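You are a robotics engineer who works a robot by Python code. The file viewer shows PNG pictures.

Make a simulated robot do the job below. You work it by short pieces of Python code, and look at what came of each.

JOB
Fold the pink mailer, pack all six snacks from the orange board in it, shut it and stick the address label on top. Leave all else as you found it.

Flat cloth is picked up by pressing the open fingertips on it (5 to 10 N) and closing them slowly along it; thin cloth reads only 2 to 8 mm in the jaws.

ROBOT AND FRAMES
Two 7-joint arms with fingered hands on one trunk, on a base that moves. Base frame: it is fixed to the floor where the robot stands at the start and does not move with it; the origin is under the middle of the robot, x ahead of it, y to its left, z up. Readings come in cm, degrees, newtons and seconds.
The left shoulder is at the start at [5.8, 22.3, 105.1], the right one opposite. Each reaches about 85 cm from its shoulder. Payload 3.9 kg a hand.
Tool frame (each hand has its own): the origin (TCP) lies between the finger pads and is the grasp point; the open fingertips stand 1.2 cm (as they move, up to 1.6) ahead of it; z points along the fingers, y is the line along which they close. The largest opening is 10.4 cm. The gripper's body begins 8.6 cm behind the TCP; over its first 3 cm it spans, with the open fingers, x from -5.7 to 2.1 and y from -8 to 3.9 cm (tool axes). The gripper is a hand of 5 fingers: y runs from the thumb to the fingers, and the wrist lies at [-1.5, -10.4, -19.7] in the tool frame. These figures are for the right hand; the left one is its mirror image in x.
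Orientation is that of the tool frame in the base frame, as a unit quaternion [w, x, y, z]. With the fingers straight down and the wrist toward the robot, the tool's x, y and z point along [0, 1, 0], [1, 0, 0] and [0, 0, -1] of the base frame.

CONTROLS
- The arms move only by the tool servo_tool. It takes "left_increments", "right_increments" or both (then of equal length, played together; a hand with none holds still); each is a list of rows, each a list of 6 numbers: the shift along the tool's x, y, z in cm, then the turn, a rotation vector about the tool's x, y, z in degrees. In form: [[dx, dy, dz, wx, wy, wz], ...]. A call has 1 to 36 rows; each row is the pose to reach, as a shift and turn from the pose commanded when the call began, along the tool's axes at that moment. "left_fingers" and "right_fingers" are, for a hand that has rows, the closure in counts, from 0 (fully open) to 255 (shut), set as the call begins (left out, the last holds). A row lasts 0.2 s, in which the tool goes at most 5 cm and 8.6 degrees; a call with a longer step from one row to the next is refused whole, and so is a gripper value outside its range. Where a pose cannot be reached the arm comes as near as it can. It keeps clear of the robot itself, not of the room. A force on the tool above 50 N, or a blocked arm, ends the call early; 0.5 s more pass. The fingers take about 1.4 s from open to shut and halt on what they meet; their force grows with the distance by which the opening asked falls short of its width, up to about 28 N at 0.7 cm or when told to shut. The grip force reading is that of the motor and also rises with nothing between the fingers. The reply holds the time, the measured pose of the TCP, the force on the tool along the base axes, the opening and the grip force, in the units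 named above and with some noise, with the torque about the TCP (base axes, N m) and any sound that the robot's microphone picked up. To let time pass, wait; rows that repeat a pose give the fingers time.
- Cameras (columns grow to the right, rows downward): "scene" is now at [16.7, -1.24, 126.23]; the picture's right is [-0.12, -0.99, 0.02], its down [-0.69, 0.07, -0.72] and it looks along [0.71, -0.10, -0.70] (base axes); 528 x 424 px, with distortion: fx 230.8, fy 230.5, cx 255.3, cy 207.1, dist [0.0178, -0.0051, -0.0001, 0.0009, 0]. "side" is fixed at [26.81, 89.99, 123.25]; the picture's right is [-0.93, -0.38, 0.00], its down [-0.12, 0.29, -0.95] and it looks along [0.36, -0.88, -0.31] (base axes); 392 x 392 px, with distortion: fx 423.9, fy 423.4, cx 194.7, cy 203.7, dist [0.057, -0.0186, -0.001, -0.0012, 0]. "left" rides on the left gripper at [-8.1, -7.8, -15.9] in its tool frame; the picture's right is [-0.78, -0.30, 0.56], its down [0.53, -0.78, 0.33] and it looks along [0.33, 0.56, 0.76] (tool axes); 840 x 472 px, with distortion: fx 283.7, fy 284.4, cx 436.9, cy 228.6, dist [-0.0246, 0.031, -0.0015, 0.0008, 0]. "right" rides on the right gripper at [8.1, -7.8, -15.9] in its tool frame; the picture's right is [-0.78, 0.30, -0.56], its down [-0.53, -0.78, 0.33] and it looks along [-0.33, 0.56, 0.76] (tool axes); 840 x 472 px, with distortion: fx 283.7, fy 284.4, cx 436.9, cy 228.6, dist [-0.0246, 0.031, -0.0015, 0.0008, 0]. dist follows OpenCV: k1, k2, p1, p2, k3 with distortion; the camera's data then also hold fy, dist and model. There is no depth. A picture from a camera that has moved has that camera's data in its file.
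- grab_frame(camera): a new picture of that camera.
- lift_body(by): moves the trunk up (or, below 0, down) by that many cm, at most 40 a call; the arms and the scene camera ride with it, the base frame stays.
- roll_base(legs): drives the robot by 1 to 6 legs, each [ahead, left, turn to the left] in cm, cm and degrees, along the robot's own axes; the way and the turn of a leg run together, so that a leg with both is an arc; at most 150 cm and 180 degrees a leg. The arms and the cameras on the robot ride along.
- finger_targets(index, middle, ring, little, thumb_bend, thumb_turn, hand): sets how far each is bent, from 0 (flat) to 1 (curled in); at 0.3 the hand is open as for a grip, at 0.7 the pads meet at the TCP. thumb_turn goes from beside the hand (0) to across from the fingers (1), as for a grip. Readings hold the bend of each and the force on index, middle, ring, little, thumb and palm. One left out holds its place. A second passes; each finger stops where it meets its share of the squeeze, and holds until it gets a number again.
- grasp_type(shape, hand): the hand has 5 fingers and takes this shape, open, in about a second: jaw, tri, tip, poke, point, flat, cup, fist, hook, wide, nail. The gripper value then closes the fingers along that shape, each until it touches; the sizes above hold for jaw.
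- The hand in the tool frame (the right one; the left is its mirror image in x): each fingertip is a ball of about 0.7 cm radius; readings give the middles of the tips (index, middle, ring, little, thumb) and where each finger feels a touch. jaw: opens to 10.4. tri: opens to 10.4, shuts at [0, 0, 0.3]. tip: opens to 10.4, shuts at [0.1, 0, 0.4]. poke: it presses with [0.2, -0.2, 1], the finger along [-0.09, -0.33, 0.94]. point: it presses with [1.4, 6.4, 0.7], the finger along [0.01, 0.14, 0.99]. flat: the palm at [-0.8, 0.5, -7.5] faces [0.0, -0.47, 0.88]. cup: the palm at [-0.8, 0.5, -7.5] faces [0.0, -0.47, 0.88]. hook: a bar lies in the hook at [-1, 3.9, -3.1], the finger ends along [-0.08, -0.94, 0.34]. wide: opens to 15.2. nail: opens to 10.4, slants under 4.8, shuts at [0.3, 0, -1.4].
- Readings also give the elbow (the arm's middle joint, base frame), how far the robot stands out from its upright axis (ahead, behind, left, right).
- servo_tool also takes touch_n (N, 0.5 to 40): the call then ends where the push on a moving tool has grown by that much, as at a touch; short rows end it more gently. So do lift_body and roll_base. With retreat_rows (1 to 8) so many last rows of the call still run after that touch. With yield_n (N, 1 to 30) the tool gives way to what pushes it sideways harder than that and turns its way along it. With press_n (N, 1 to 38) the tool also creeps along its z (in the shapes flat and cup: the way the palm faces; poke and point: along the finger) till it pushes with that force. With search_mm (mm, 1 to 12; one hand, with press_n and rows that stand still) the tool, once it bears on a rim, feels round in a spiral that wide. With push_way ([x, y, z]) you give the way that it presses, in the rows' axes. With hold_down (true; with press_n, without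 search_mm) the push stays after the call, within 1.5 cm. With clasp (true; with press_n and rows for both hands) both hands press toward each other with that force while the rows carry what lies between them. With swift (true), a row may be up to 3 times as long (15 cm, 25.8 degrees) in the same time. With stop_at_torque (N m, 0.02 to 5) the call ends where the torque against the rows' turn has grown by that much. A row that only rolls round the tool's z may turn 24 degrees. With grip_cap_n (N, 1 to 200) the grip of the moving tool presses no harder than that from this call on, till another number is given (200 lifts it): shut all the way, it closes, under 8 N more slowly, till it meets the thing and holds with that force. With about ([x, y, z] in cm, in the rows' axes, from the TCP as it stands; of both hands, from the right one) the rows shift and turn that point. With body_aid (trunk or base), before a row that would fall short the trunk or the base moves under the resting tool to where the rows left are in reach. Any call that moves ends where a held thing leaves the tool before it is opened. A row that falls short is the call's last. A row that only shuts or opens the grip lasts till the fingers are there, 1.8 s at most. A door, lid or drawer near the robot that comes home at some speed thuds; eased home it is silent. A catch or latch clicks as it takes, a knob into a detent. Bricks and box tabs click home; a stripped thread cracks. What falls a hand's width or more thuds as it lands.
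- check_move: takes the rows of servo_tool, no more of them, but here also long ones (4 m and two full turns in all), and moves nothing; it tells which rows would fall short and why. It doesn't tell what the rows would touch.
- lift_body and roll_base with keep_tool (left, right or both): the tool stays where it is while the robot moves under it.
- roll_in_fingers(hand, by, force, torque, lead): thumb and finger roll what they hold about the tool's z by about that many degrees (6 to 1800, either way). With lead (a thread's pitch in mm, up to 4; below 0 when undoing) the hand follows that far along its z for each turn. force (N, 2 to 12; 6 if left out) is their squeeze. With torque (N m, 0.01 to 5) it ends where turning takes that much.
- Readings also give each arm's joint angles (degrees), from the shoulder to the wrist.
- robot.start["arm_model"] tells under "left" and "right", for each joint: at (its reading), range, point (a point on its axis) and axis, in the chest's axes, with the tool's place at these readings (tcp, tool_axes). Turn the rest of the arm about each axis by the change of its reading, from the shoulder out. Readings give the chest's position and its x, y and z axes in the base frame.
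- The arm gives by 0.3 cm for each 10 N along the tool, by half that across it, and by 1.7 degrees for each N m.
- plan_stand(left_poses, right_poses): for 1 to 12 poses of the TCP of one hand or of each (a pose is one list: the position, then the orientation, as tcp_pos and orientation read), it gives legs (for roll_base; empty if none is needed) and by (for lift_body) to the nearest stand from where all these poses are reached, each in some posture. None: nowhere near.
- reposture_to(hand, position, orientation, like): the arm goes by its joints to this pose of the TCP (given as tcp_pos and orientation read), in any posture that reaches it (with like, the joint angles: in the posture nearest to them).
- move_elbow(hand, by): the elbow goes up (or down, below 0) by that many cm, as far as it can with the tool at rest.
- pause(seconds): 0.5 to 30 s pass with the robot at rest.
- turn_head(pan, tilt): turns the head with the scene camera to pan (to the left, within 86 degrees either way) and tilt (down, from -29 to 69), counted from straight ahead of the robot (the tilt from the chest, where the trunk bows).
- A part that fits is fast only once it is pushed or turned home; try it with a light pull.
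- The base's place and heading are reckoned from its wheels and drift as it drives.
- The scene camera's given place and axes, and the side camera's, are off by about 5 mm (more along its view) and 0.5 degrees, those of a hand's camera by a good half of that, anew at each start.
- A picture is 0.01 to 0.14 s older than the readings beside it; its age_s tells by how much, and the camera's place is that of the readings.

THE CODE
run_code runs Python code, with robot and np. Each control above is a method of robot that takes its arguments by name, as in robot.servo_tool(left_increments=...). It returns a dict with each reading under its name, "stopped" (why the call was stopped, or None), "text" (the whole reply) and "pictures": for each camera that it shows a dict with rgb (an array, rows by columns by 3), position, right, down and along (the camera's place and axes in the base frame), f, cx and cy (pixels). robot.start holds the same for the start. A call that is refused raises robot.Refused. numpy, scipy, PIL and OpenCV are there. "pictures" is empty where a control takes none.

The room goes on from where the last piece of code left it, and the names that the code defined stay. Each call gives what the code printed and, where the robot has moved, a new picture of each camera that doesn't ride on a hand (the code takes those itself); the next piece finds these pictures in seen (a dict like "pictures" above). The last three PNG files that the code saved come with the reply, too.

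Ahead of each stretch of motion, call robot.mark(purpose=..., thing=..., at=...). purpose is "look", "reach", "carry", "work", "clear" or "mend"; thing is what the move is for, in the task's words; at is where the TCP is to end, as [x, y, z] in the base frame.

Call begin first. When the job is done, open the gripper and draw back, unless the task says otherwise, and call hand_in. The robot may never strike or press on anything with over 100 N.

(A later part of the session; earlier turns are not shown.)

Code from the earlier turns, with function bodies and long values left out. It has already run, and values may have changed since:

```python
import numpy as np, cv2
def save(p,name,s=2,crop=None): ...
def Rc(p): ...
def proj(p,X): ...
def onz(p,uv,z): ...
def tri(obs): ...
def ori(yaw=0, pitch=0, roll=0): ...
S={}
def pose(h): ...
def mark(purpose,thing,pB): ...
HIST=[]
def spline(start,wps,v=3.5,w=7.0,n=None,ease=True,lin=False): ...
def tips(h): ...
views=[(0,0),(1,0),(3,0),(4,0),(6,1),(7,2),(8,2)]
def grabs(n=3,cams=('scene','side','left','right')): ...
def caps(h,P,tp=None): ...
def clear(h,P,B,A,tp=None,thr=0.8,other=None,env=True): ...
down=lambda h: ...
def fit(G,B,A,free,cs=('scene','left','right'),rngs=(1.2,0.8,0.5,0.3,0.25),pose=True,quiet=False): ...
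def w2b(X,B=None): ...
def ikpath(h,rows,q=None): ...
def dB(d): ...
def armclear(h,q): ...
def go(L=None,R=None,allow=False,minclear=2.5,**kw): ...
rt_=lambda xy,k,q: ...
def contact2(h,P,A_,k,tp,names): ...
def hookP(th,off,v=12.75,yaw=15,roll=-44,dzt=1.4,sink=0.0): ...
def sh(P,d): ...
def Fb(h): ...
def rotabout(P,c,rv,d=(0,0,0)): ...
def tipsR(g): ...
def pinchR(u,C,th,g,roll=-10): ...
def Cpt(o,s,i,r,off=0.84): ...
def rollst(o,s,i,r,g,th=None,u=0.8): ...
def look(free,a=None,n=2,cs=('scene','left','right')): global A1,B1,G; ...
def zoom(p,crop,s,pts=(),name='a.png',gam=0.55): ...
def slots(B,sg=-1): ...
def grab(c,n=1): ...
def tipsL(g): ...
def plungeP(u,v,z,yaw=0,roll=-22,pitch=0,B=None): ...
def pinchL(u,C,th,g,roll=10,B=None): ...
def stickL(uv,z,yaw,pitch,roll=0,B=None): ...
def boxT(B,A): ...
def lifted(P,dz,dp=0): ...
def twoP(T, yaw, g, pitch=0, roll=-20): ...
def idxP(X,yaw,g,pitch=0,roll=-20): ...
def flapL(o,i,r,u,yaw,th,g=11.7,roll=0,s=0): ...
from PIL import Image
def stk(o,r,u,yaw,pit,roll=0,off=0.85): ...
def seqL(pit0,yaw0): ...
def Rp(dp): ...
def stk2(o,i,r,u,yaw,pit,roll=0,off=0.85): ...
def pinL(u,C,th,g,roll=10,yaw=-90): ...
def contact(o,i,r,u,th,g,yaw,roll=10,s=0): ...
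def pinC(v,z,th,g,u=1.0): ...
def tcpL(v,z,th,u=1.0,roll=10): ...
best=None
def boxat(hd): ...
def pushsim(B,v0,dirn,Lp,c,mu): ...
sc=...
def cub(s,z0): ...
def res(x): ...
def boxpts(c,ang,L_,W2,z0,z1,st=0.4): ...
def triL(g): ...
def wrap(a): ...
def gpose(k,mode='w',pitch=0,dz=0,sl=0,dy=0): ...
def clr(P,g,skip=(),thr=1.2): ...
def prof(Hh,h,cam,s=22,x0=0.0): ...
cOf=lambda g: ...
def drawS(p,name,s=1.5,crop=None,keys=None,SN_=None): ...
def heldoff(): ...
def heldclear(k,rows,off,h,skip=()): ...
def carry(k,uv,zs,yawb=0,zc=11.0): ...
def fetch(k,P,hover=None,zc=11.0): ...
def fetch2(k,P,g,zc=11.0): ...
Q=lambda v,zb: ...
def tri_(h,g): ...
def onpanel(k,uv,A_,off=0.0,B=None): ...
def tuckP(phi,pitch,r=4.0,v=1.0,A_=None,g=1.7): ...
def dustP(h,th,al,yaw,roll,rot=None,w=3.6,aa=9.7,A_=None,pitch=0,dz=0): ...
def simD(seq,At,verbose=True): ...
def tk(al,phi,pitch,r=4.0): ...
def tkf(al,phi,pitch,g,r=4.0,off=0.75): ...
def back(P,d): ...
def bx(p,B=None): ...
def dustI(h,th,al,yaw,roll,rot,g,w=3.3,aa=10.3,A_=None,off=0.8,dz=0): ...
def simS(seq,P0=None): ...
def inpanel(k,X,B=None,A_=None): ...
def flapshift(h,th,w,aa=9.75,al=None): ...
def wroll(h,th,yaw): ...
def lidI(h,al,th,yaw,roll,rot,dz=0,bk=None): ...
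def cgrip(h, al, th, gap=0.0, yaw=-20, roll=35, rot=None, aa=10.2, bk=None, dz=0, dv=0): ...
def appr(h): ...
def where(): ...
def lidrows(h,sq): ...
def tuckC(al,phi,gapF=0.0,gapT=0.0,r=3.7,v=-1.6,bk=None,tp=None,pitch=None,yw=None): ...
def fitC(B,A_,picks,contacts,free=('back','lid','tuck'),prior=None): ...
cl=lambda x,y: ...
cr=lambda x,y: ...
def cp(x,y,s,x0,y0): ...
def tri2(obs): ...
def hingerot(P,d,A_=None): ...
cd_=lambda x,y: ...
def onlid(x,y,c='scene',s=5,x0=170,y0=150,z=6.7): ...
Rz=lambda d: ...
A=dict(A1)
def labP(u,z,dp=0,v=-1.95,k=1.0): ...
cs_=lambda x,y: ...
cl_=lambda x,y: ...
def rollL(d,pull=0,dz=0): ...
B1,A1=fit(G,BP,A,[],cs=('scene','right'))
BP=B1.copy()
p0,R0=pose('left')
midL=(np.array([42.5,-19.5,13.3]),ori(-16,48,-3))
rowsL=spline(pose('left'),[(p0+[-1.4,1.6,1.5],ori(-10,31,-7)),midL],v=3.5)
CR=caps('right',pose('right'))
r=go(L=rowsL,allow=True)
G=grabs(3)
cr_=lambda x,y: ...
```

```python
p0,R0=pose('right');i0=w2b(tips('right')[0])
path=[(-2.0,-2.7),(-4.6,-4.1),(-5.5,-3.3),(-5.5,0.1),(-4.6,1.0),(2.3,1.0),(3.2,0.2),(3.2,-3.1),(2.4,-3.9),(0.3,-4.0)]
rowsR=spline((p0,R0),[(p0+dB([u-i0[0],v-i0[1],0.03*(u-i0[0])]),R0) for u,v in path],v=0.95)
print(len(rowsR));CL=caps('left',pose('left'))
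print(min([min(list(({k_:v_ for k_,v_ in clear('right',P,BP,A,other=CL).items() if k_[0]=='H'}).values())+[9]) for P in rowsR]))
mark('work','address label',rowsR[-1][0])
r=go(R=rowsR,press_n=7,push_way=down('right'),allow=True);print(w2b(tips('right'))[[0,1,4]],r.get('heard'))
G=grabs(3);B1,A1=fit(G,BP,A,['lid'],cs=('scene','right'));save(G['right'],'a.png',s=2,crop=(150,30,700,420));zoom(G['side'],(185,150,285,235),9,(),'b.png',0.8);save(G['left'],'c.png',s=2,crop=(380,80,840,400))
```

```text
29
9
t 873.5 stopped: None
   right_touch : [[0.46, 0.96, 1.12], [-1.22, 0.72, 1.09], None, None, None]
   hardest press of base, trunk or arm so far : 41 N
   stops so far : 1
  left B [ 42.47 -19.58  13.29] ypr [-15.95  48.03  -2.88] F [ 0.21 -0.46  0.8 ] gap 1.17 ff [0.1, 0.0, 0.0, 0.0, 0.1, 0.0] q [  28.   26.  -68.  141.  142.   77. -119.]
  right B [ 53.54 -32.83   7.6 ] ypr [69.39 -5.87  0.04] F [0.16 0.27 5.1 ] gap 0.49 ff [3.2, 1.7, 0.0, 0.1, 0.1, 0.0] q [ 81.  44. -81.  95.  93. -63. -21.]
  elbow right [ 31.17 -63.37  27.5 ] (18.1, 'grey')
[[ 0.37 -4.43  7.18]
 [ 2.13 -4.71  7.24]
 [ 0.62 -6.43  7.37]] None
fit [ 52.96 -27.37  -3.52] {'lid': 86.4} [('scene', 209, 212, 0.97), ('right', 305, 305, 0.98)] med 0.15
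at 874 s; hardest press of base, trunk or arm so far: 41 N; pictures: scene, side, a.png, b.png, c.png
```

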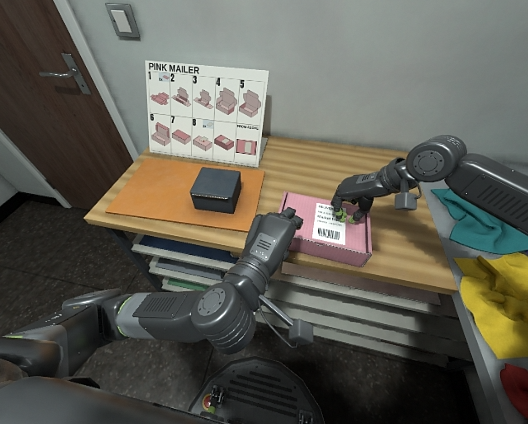

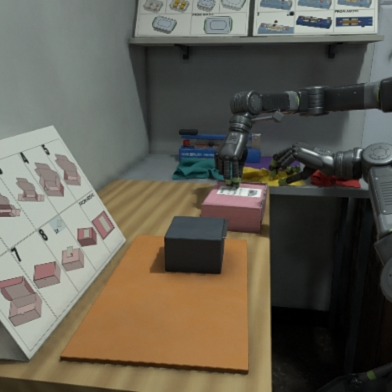

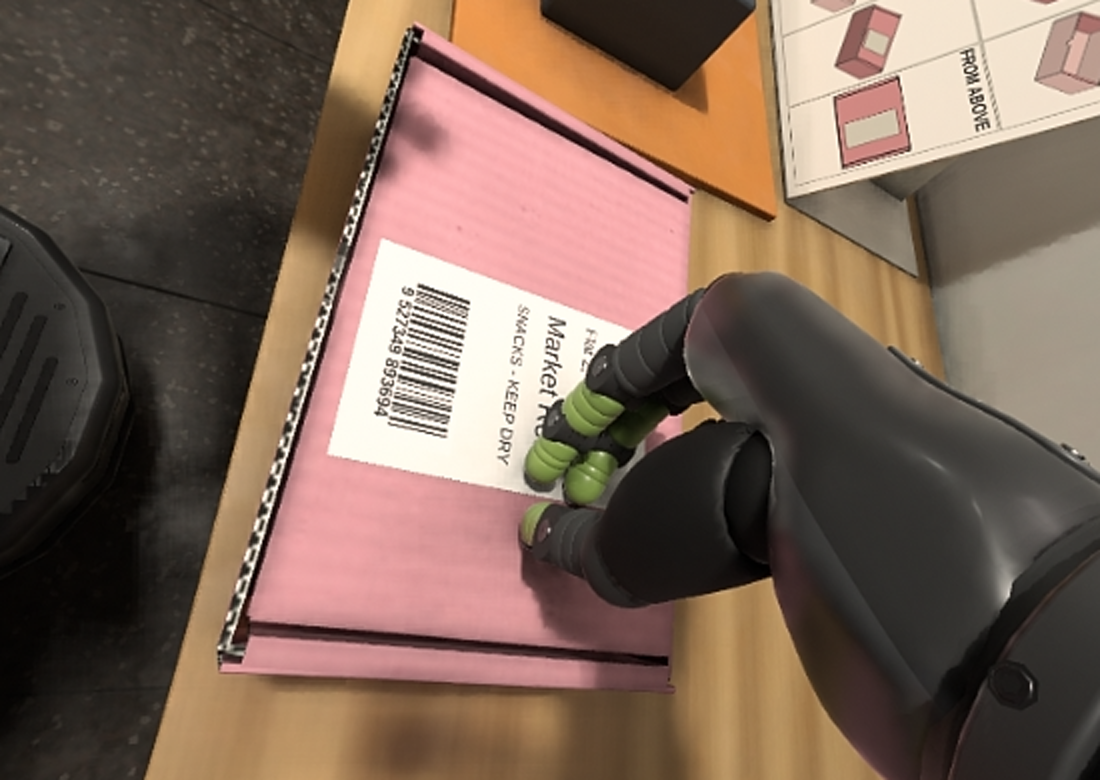

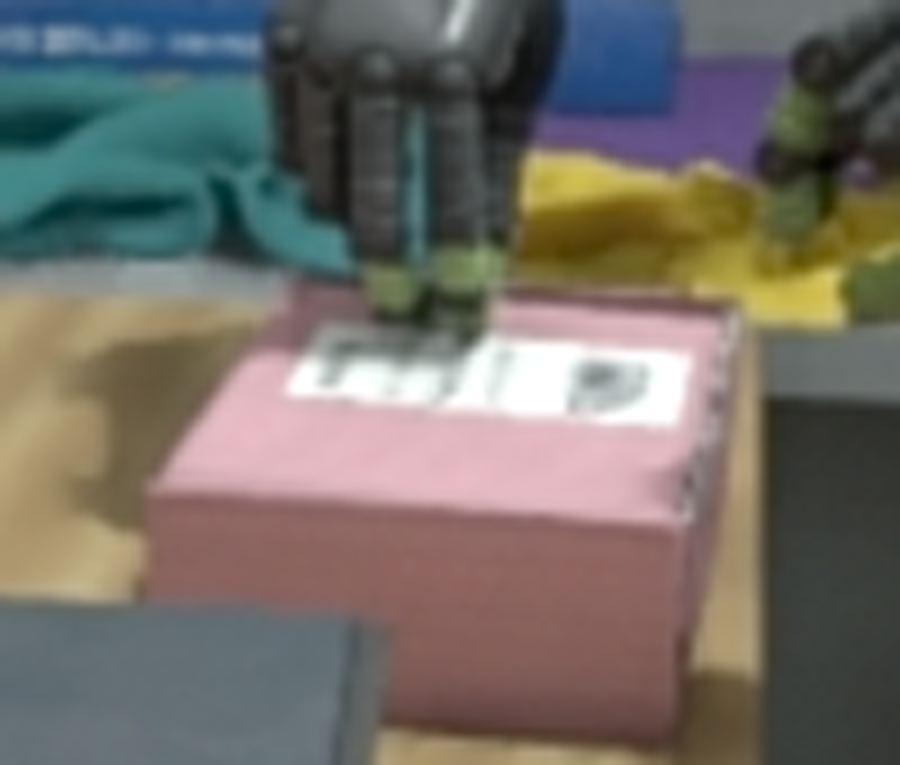

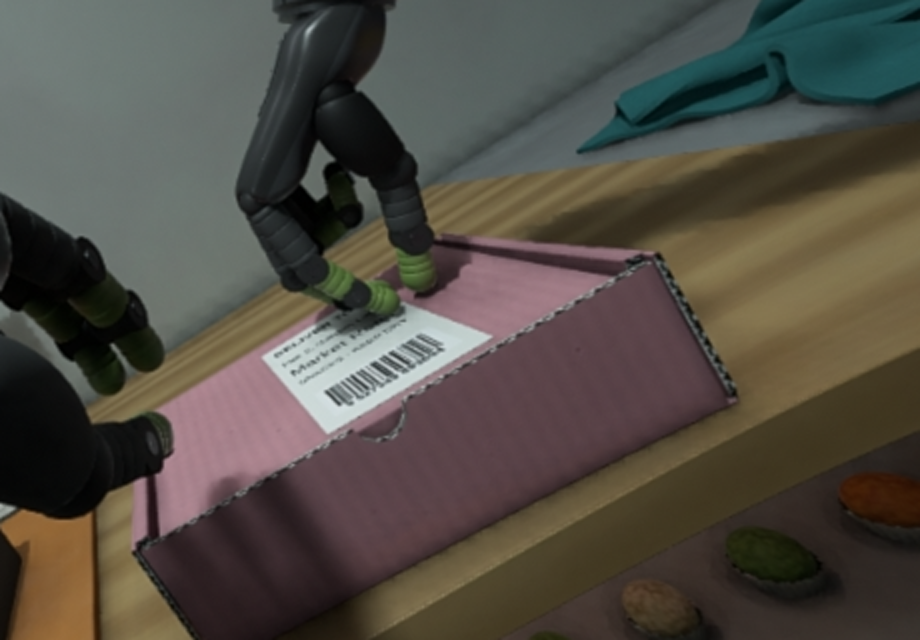

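```python
BP=B1.copy();A=dict(A1)
def P3(k_,uv,off=0): return onpanel(k_,uv,A,off=off)
pts={}
for sd,sg in (('L',1),('R',-1)):
    pts[sd]=np.array([P3('strip'+sd,(-6.87,sg*17.83),-0.125),P3('strip'+sd,(-6.87,sg*18.52),-0.125),P3('strip'+sd,(6.87,sg*17.83),-0.125),P3('strip'+sd,(6.87,sg*18.52),-0.125)]);print(w2b(pts[sd]))
def zc(c,X,hw,s,gam=0.8):
    uv=proj(G[c],X)[0];cr=(int(uv[0]-hw),int(uv[1]-hw),int(uv[0]+hw),int(uv[1]+hw));return zoom(G[c],cr,s,[(pts['L'],(0,0,255)),(pts['R'],(0,0,255))],'t.png',gam)
im=np.vstack([np.hstack([zc('right',pts['L'][0],24,11),zc('right',pts['R'][0],24,11)]),np.hstack([zc('left',pts['L'][0],24,11,0.6),zc('left',pts['R'][0],24,11,0.6)])]);Image.fromarray(im).save('a.png')
import os;os.remove('t.png')
print([ (h_['S']['time'],h_['S'].get('heard')) for i,h_ in enumerate(HIST) if i==0 or h_['S'].get('heard')!=HIST[i-1]['S'].get('heard')])
```

```text
[[-6.87 11.29  6.89]
 [-6.87 10.6   6.89]
 [ 6.87 11.29  6.89]
 [ 6.87 10.6   6.89]]
[[ -6.87 -11.29   6.89]
 [ -6.87 -10.6    6.89]
 [  6.87 -11.29   6.89]
 [  6.87 -10.6    6.89]]
[(5.0, None), (549.8, 'click, click')]
at 874 s; hardest press of base, trunk or arm so far: 41 N; pictures: a.png
```

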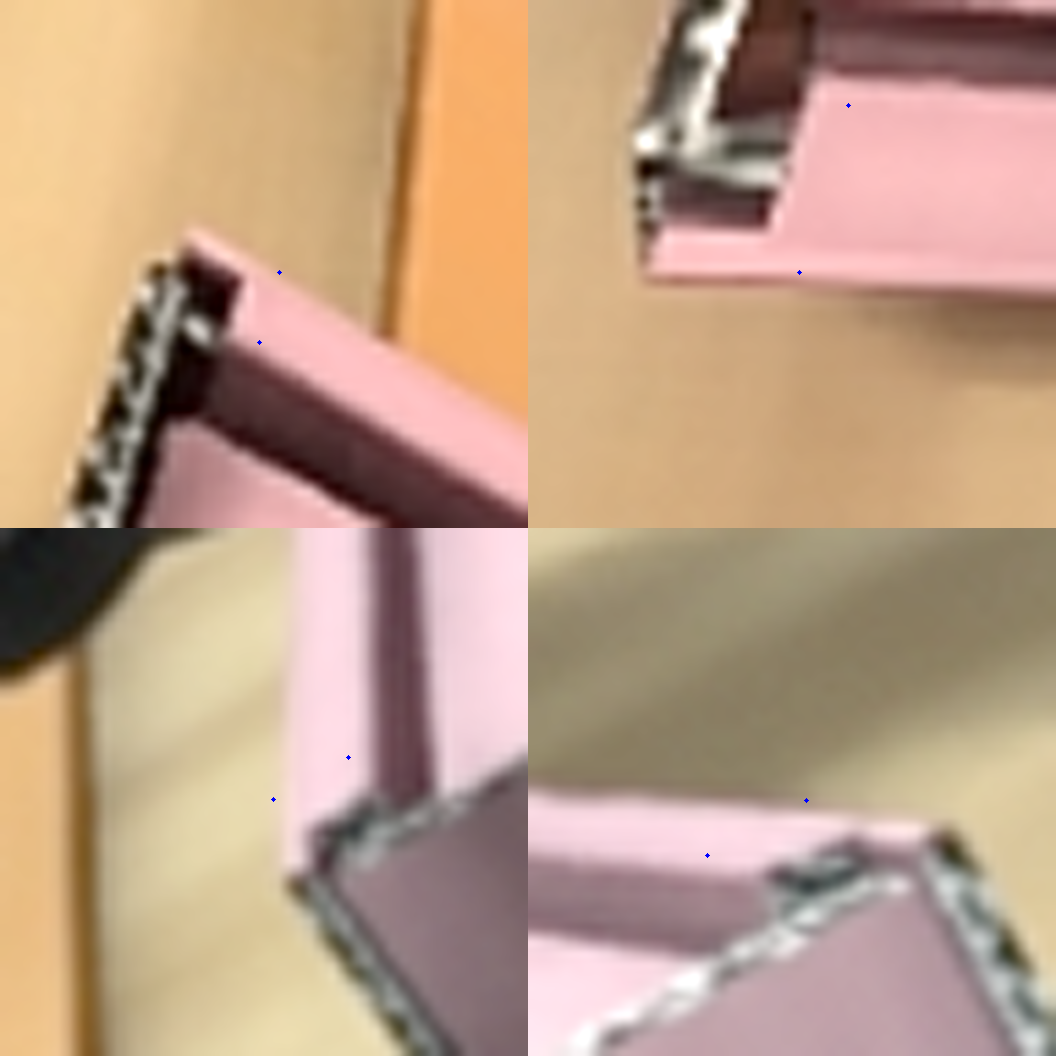

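```python
def tp_(c,X,x,y):
    uv=proj(G[c],X)[0];return (G[c],cp(x,y,11,int(uv[0]-24),int(uv[1]-24)))
for sd,o in (('L',[((243,278),(305,304)),((222,340),(376,267)),((188,243),(290,346))]),('R',[((240,232),(334,307)),((287,72),(237,347)),((115,275),(420,298))])):
    for nm,(a_,b_) in zip(('strip outer','strip inner','outer wall corner'),o):
        X,e=tri([tp_('right',pts[sd][0],*a_),tp_('left',pts[sd][0],*b_)]);print(sd,nm,w2b(X),e)
```

```text
L strip outer [-7.08 11.19  6.69] [0.9, 0.8]
L strip inner [-7.1  10.56  6.69] [1.0, 0.9]
L outer wall corner [-7.47 11.32  6.64] [0.4, 0.3]
R strip outer [ -7.07 -11.24   6.6 ] [2.2, 1.6]
R strip inner [ -7.09 -10.58   6.71] [2.7, 2.0]
R outer wall corner [ -7.5  -11.43   6.6 ] [2.0, 1.5]
at 874 s; hardest press of base, trunk or arm so far: 41 N; pictures: none, as the robot has not moved
```

```python
def hist(t): return min(HIST,key=lambda h_:abs(h_['S']['time']-t))
h1=hist(808.3);h2=hist(811.4)
a_=zoom(h1['left'],(630,140,830,320),5,(),'a.png',0.55);b_=zoom(h1['right'],(50,140,250,320),5,(),'b.png',0.55)
h3=hist(794.8)
c_=np.hstack([zoom(h3['left'],(630,280,810,460),3,(),'c.png',0.55),zoom(h3['right'],(70,280,250,460),3,(),'c.png',0.55)]);Image.fromarray(c_).save('c.png')
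```

```text
at 874 s; hardest press of base, trunk or arm so far: 41 N; pictures: a.png, b.png, c.png
```

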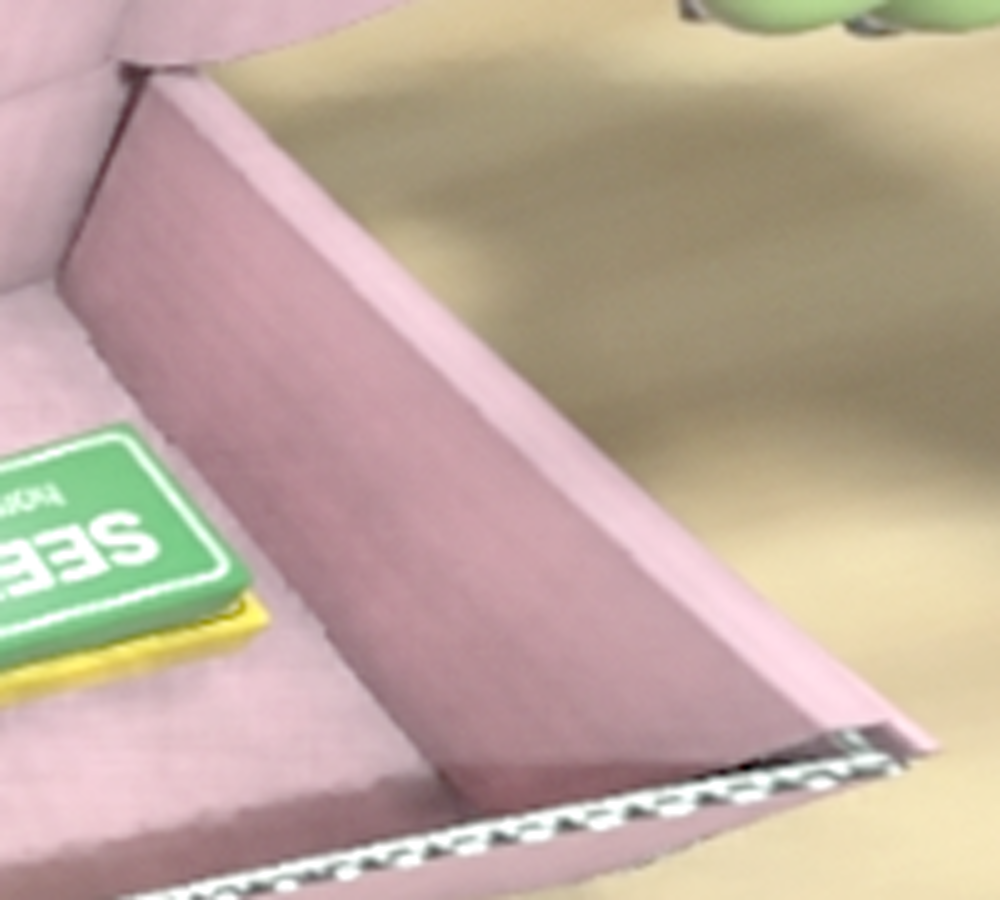

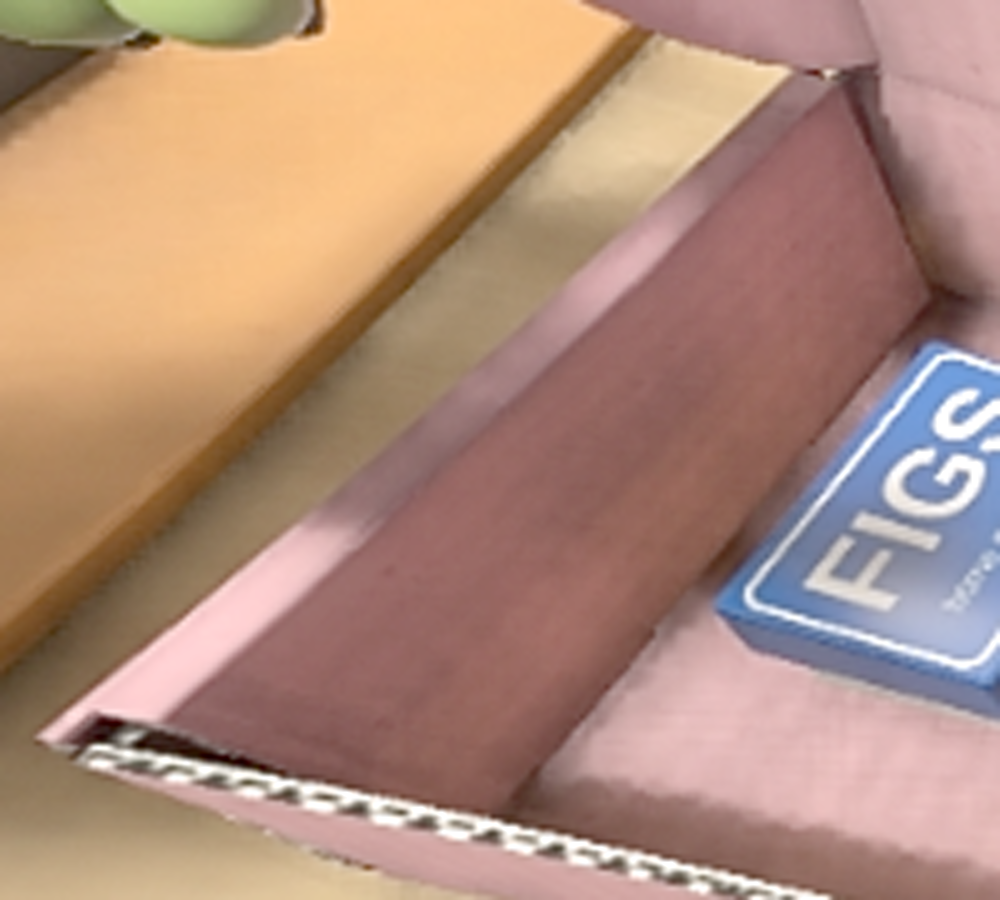

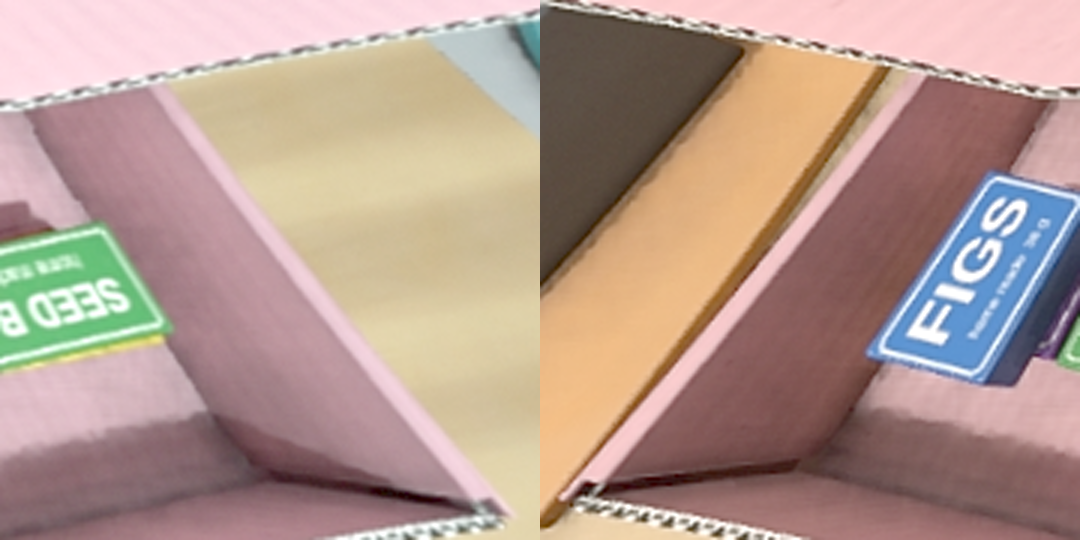

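```python
p0,R0=pose('right');endR=(np.array([49.0,-45.0,19.0]),ori(48,0,0))
rowsR=spline(pose('right'),[(p0+[0,-0.2,3.5],ori(68,-5,0)),(p0+[-1.5,-4.5,8.5],ori(60,-3,0)),endR],v=3.8)
endL=(np.array([39.5,-15.0,10.5]),ori(-17,64,0));rowsL=spline(pose('left'),[endL],n=len(rowsR)-1)
for h,rows_ in (('left',rowsL),('right',rowsR)):
    for P,(q,ep,er,pts_) in list(zip(rows_,ikpath(h,rows_)))[1::2]: print(h,P[0].round(1),np.round(q),round(ep,1),armclear(h,q),{k_:v_ for k_,v_ in clear(h,P,BP,A,tp=tri_(h,11.7),thr=1.5).items() if 'label' not in k_})
mark('clear','pink mailer',endR[0])
r=go(L=rowsL,R=rowsR,lf=0,rf=0,allow=True)
G=grabs(3);B1,A1=fit(G,BP,A,['back','lid'],cs=('scene','right','left'))
zoom(G['scene'],(265,175,395,280),8,(),'b.png',0.9);save(G['right'],'a.png',s=1.5);save(G['left'],'c.png',s=1.5)
```

```text
left [ 41.6 -18.2  12.5] [  24.   31.  -71.  140.  132.   71. -113.] 0.0 (19.4, 'bench') {}
left [ 40.4 -16.4  11.3] [  19.   37.  -72.  139.  118.   65. -103.] 0.0 (22.0, 'bench') {}
left [ 39.5 -15.   10.5] [ 16.  41. -74. 136. 106.  62. -94.] 0.0 (21.7, 'bench') {}
right [ 53.4 -33.4  12.3] [ 85.  46. -78.  97.  95. -66. -17.] 0.0 (17.2, 'shelf') {}
right [ 51.8 -38.   16.5] [ 88.  55. -75. 104.  96. -67. -11.] 0.0 (13.3, 'shelf') {}
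right [ 49.6 -43.5  18.8] [ 89.  66. -73. 110.  97. -67.  -7.] 0.0 (10.2, 'shelf') {}
t 876.2 stopped: None
   hardest press of base, trunk or arm so far : 41 N
   stops so far : 1
  left B [ 39.52 -15.03  10.6 ] ypr [-17.11  63.55   0.02] F [ 0.23 -0.36  0.6 ] gap 9.58 ff [0.0, 0.0, 0.0, 0.0, 0.0, 0.0] q [ 16.  41. -74. 137. 106.  63. -95.]
  right B [ 49.09 -45.01  18.64] ypr [48.23 -0.25  0.05] F [0.61 0.89 0.4 ] gap 9.78 ff [0.1, 0.0, 0.0, 0.0, 0.1, 0.1] q [ 88.  69. -72. 111.  97. -66.  -6.]
  elbow left [13.05 22.59  6.93] (21.9, 'bench')
  elbow right [ 20.31 -72.09  31.43] (9.7, 'shelf')
fit [ 52.84 -27.42  -3.56] {'back': 93.3, 'lid': 88.0} [('scene', 278, 283, 0.97), ('right', 340, 341, 0.99), ('left', 274, 285, 0.77)] med 0.2
at 882 s; hardest press of base, trunk or arm so far: 41 N; pictures: scene, side, b.png, a.png, c.png
```

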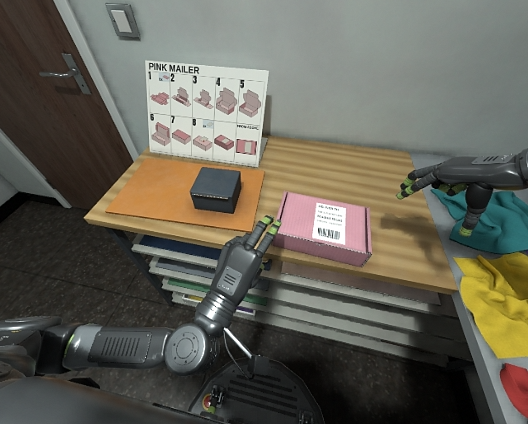

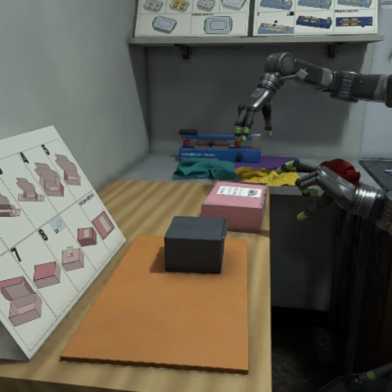

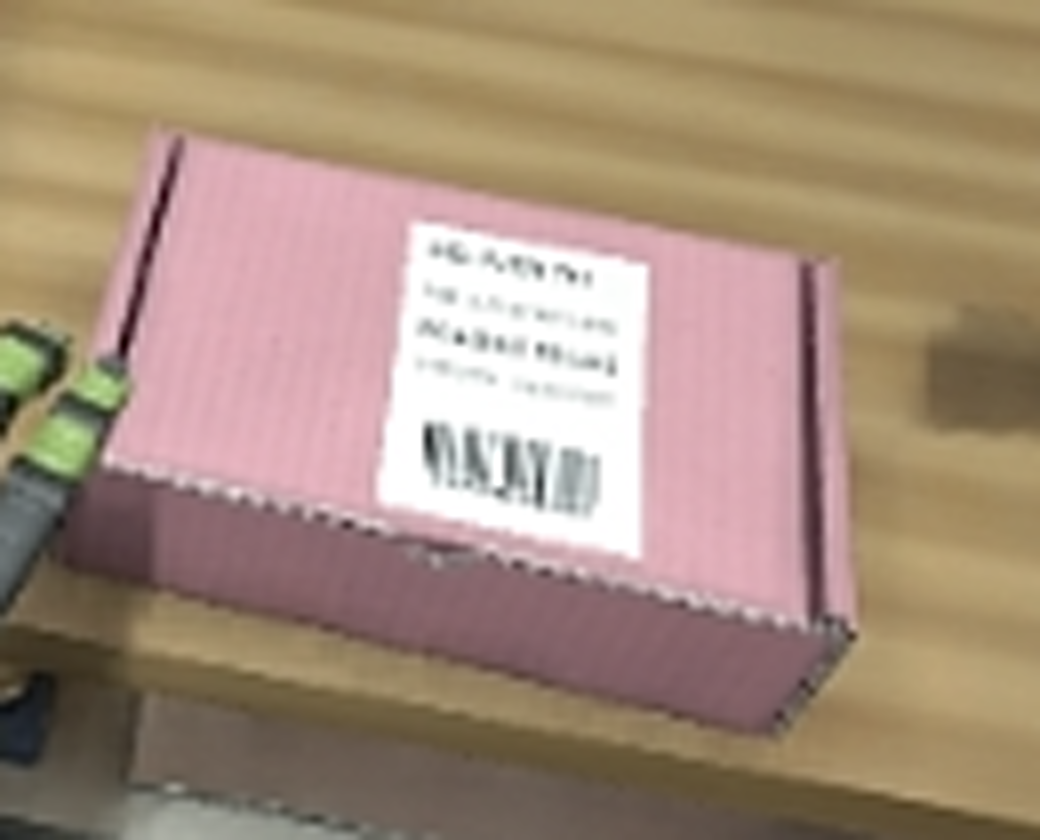

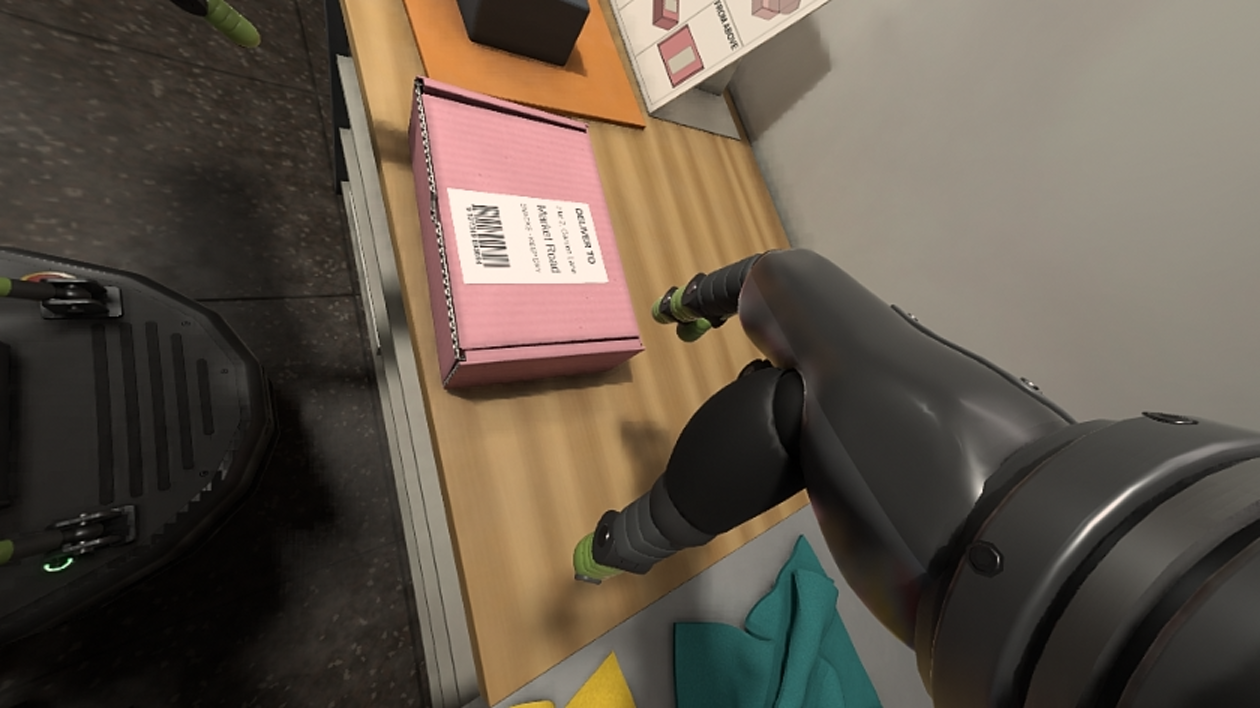

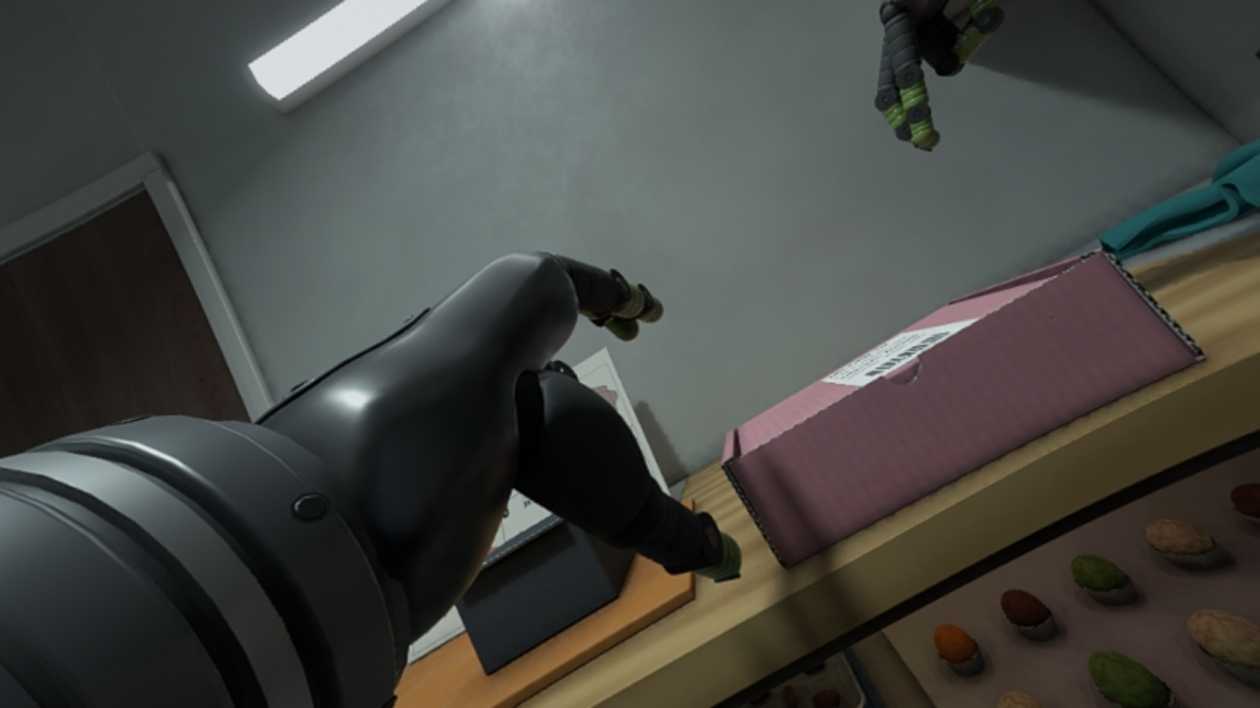

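```python
s0=robot.start['pictures']['side']['rgb'];s1=G['side']['rgb']
im=np.hstack([cv2.resize(x[110:392,30:392],None,fx=2,fy=2,interpolation=cv2.INTER_CUBIC) for x in (s0,s1)]);Image.fromarray(im).save('a.png')
im=np.vstack([cv2.resize(x[125:215,150:380],None,fx=5,fy=5,interpolation=cv2.INTER_CUBIC) for x in (s0,s1)]);Image.fromarray(im).save('b.png')
save(robot.start['pictures']['scene'],'c.png',s=2)
```

```text
at 882 s; hardest press of base, trunk or arm so far: 41 N; pictures: a.png, b.png, c.png
```

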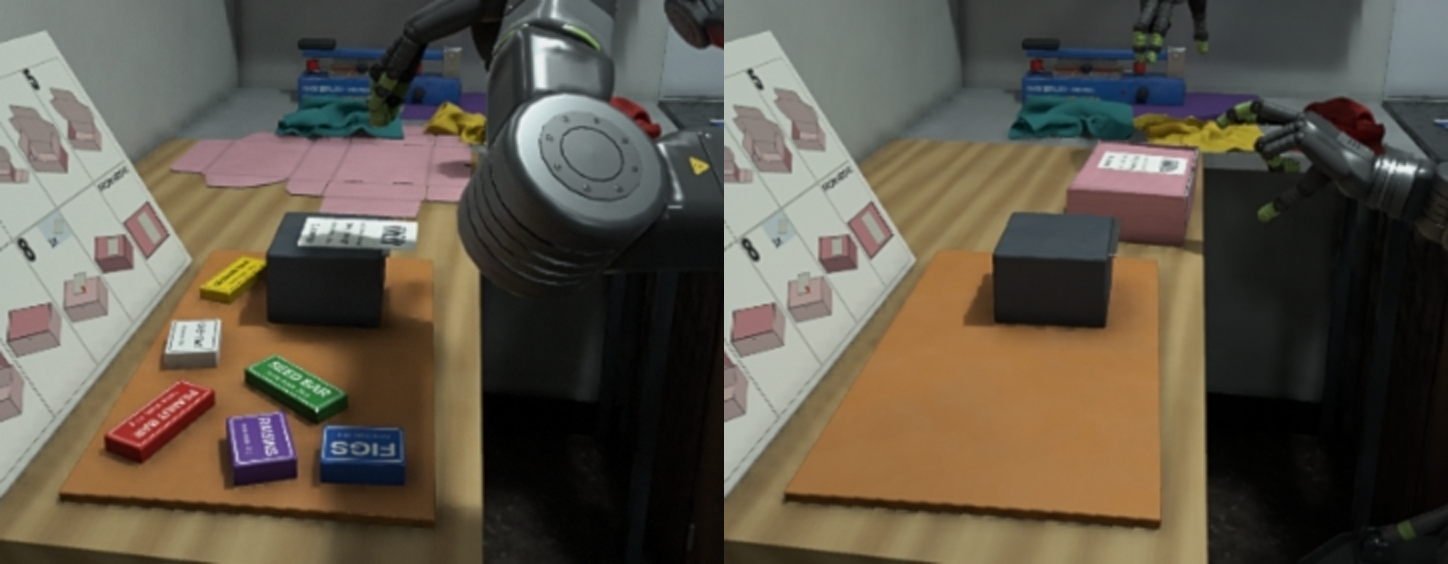

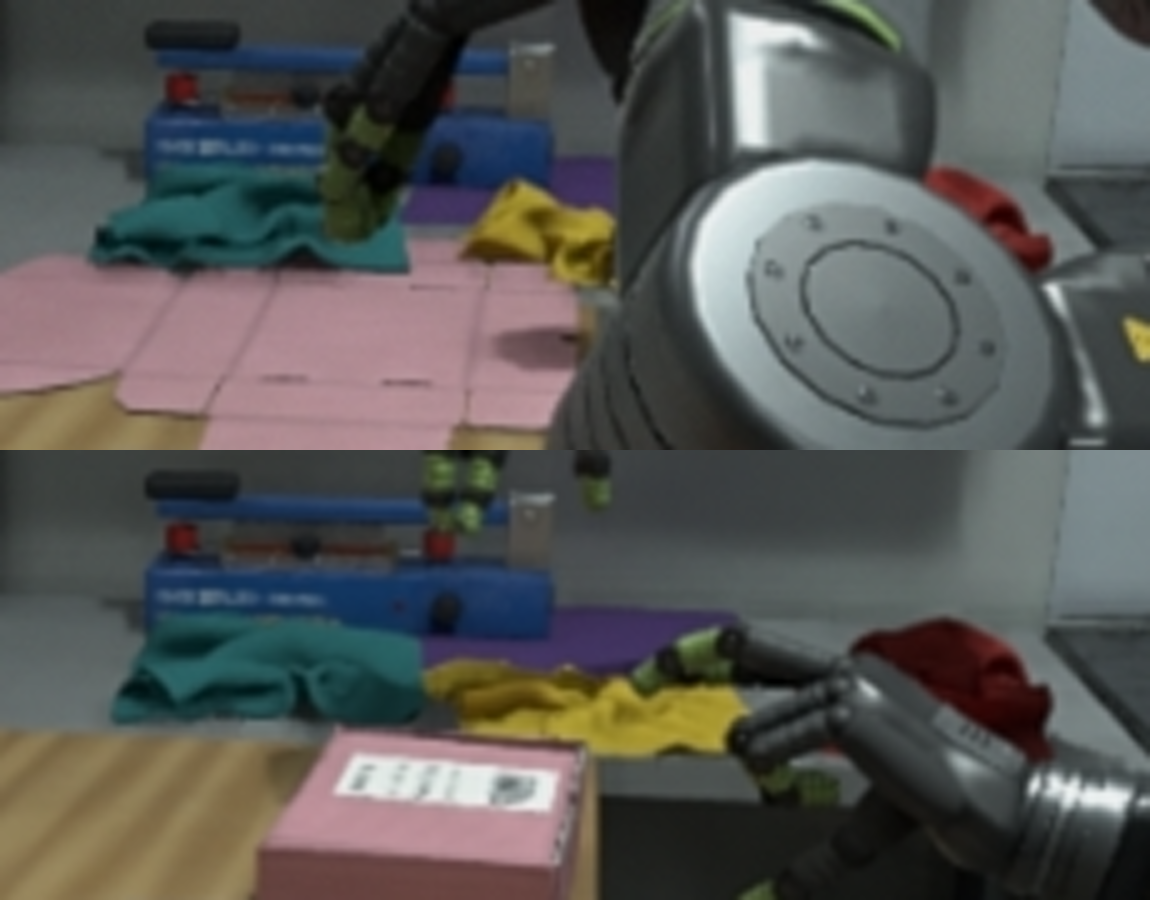

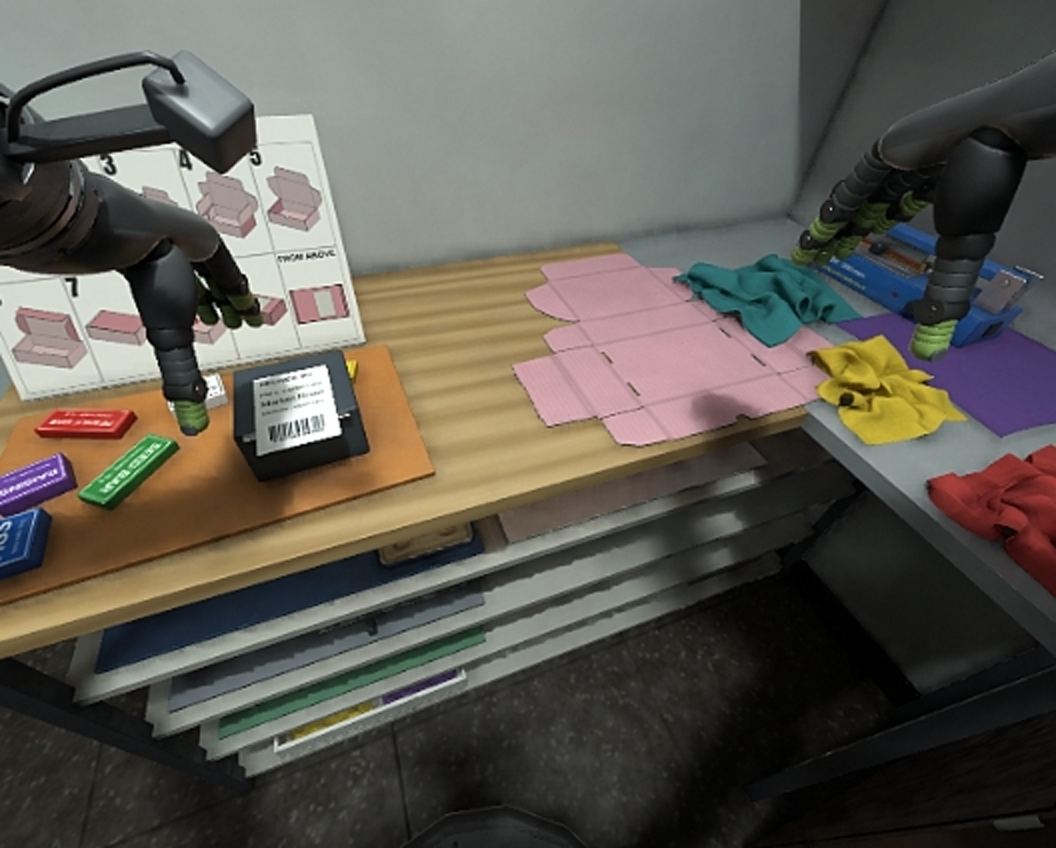

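```python
print(HIST[0]['S']['time'],HIST[0]['scene']['position'])
U,V=np.meshgrid(np.arange(75,5,-0.25),np.arange(-50,-100,-0.25),indexing='ij');X=np.stack([U.ravel(),V.ravel(),np.full(U.size,0.9)],1)
def top(p):
    Xc=(X-p['position'])@Rc(p).T;uv=proj(p,X).astype(np.float32);okk=(Xc[:,2]>1)&(np.hypot(Xc[:,0],Xc[:,1])<1.9*Xc[:,2]);uv[~okk]=-10
    return cv2.remap(p['rgb'],uv[:,0].reshape(U.shape),uv[:,1].reshape(U.shape),cv2.INTER_LINEAR)
def masks(im):
    h=cv2.cvtColor(im,cv2.COLOR_RGB2HSV).astype(int)
    return (h[...,0]>=20)&(h[...,0]<=31)&(h[...,1]>165)&(h[...,2]>45),(h[...,0]>=80)&(h[...,0]<=98)&(h[...,1]>110)&(h[...,2]>25)
views=[('start',HIST[0]['scene'])]+[(f"{h_['S']['time']}{c}",h_[c]) for h_ in HIST if h_['S']['time']>560 for c in ('scene','left','right')]
sc=[]
for nm,p in views:
    im=top(p);y,t=masks(im);sc.append((y.sum(),t.sum(),nm,im,y,t))
best=[sc[0]]+sorted(sc[1:],key=lambda x:-x[0])[:3]+sorted(sc[1:],key=lambda x:-x[1])[:1]+[x for x in sc if x[2].endswith('scene')][-1:]
for a_,b_,nm,im,y,t in best: print(nm,'yellow',a_/16,U[y].mean().round(1),V[y].mean().round(1),'teal',b_/16,(U[t].mean().round(1),V[t].mean().round(1)) if t.any() else None)
Image.fromarray(cv2.resize(np.vstack([np.hstack([x[3] for x in best[:3]]),np.hstack([x[3] for x in best[3:]])]),None,fx=2,fy=2)).save('a.png')
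```

```text
5.0 [ 13.45 -23.69  53.3 ]
Traceback (most recent call last):
  File "code322", line 9, in <module>
    views=[('start',HIST[0]['scene'])]+[(f"{h_['S']['time']}{c}",h_[c]) for h_ in HIST if h_['S']['time']>560 for c in ('scene','left','right')]
                                                                 ~~^^^
KeyError: 'scene'
at 882 s; hardest press of base, trunk or arm so far: 41 N; pictures: none, as the robot has not moved
```

```python
views=[('start',HIST[0]['scene'])]+[(f"{h_['S']['time']}{c}",h_[c]) for h_ in HIST if h_['S']['time']>560 for c in ('scene','left','right') if c in h_]
sc=[]
for nm,p in views:
    im=top(p);y,t=masks(im);sc.append((y.sum(),t.sum(),nm,im,y,t))
best=[sc[0]]+sorted(sc[1:],key=lambda x:-x[0])[:3]+sorted(sc[1:],key=lambda x:-x[1])[:1]+[x for x in sc if x[2].endswith('scene')][-1:]
for a_,b_,nm,im,y,t in best: print(nm,'yellow',a_/16,U[y].mean().round(1),V[y].mean().round(1),'teal',b_/16,(U[t].mean().round(1),V[t].mean().round(1)) if t.any() else None)
Image.fromarray(cv2.resize(np.vstack([np.hstack([x[3] for x in best[:3]]),np.hstack([x[3] for x in best[3:]])]),None,fx=2,fy=2)).save('a.png')
```

```text
start yellow 234.625 43.9 -71.3 teal 374.4375 (np.float64(67.2), np.float64(-74.6))
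794.8scene yellow 262.6875 44.5 -67.3 teal 359.6875 (np.float64(66.5), np.float64(-73.2))
798.6scene yellow 261.5625 44.5 -67.3 teal 363.625 (np.float64(66.4), np.float64(-73.2))
827.4scene yellow 260.875 44.6 -67.2 teal 68.875 (np.float64(58.7), np.float64(-68.9))
798.6scene yellow 261.5625 44.5 -67.3 teal 363.625 (np.float64(66.4), np.float64(-73.2))
876.2scene yellow 260.3125 44.5 -67.2 teal 298.4375 (np.float64(66.1), np.float64(-73.7))
at 882 s; hardest press of base, trunk or arm so far: 41 N; pictures: a.png
```

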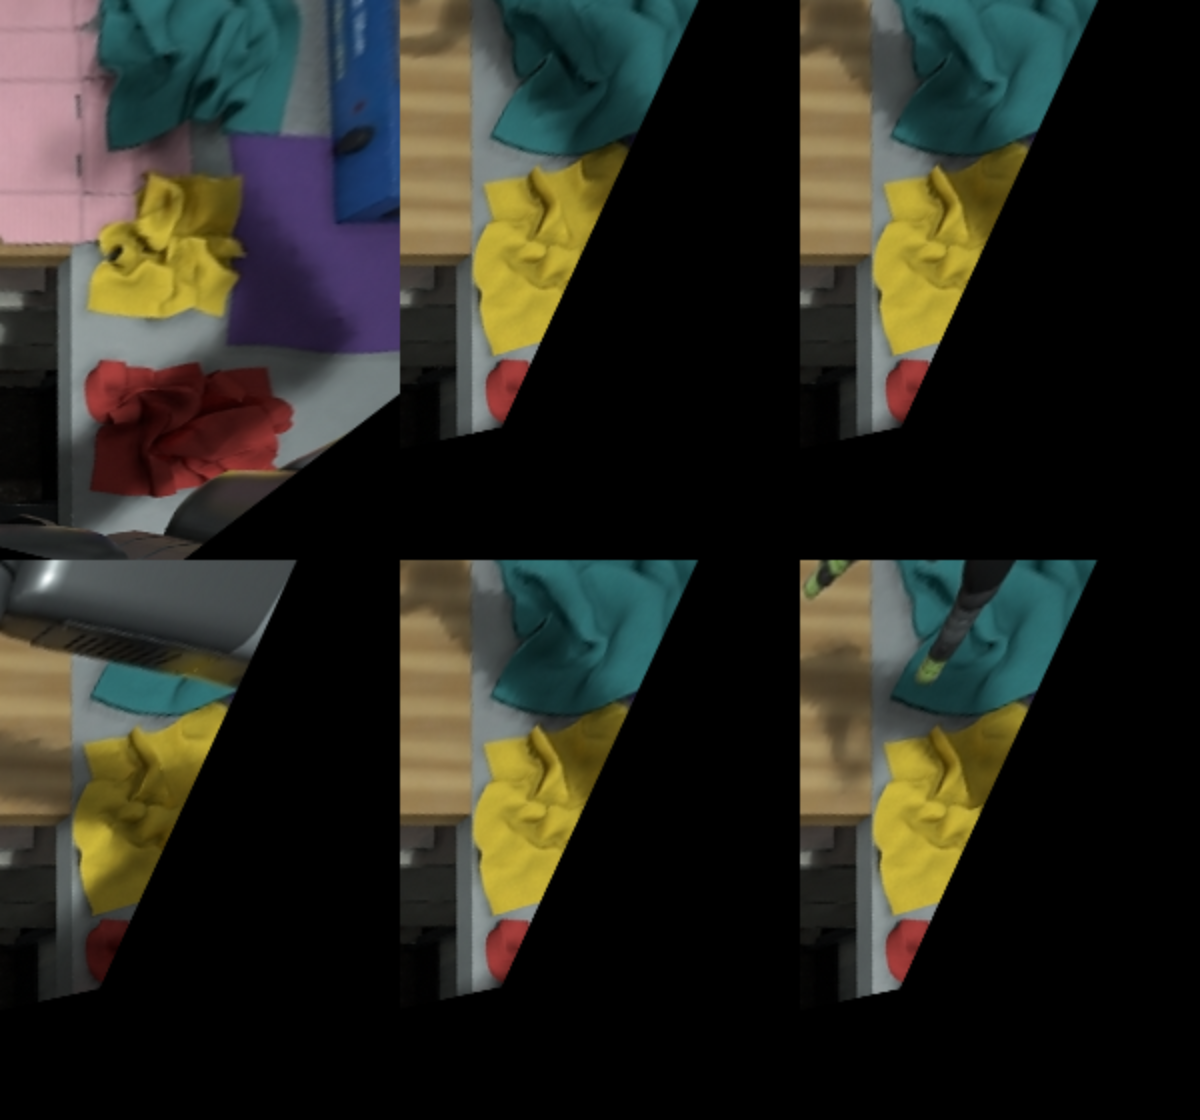

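Request:
hand_in()

```text
Handed in.
```

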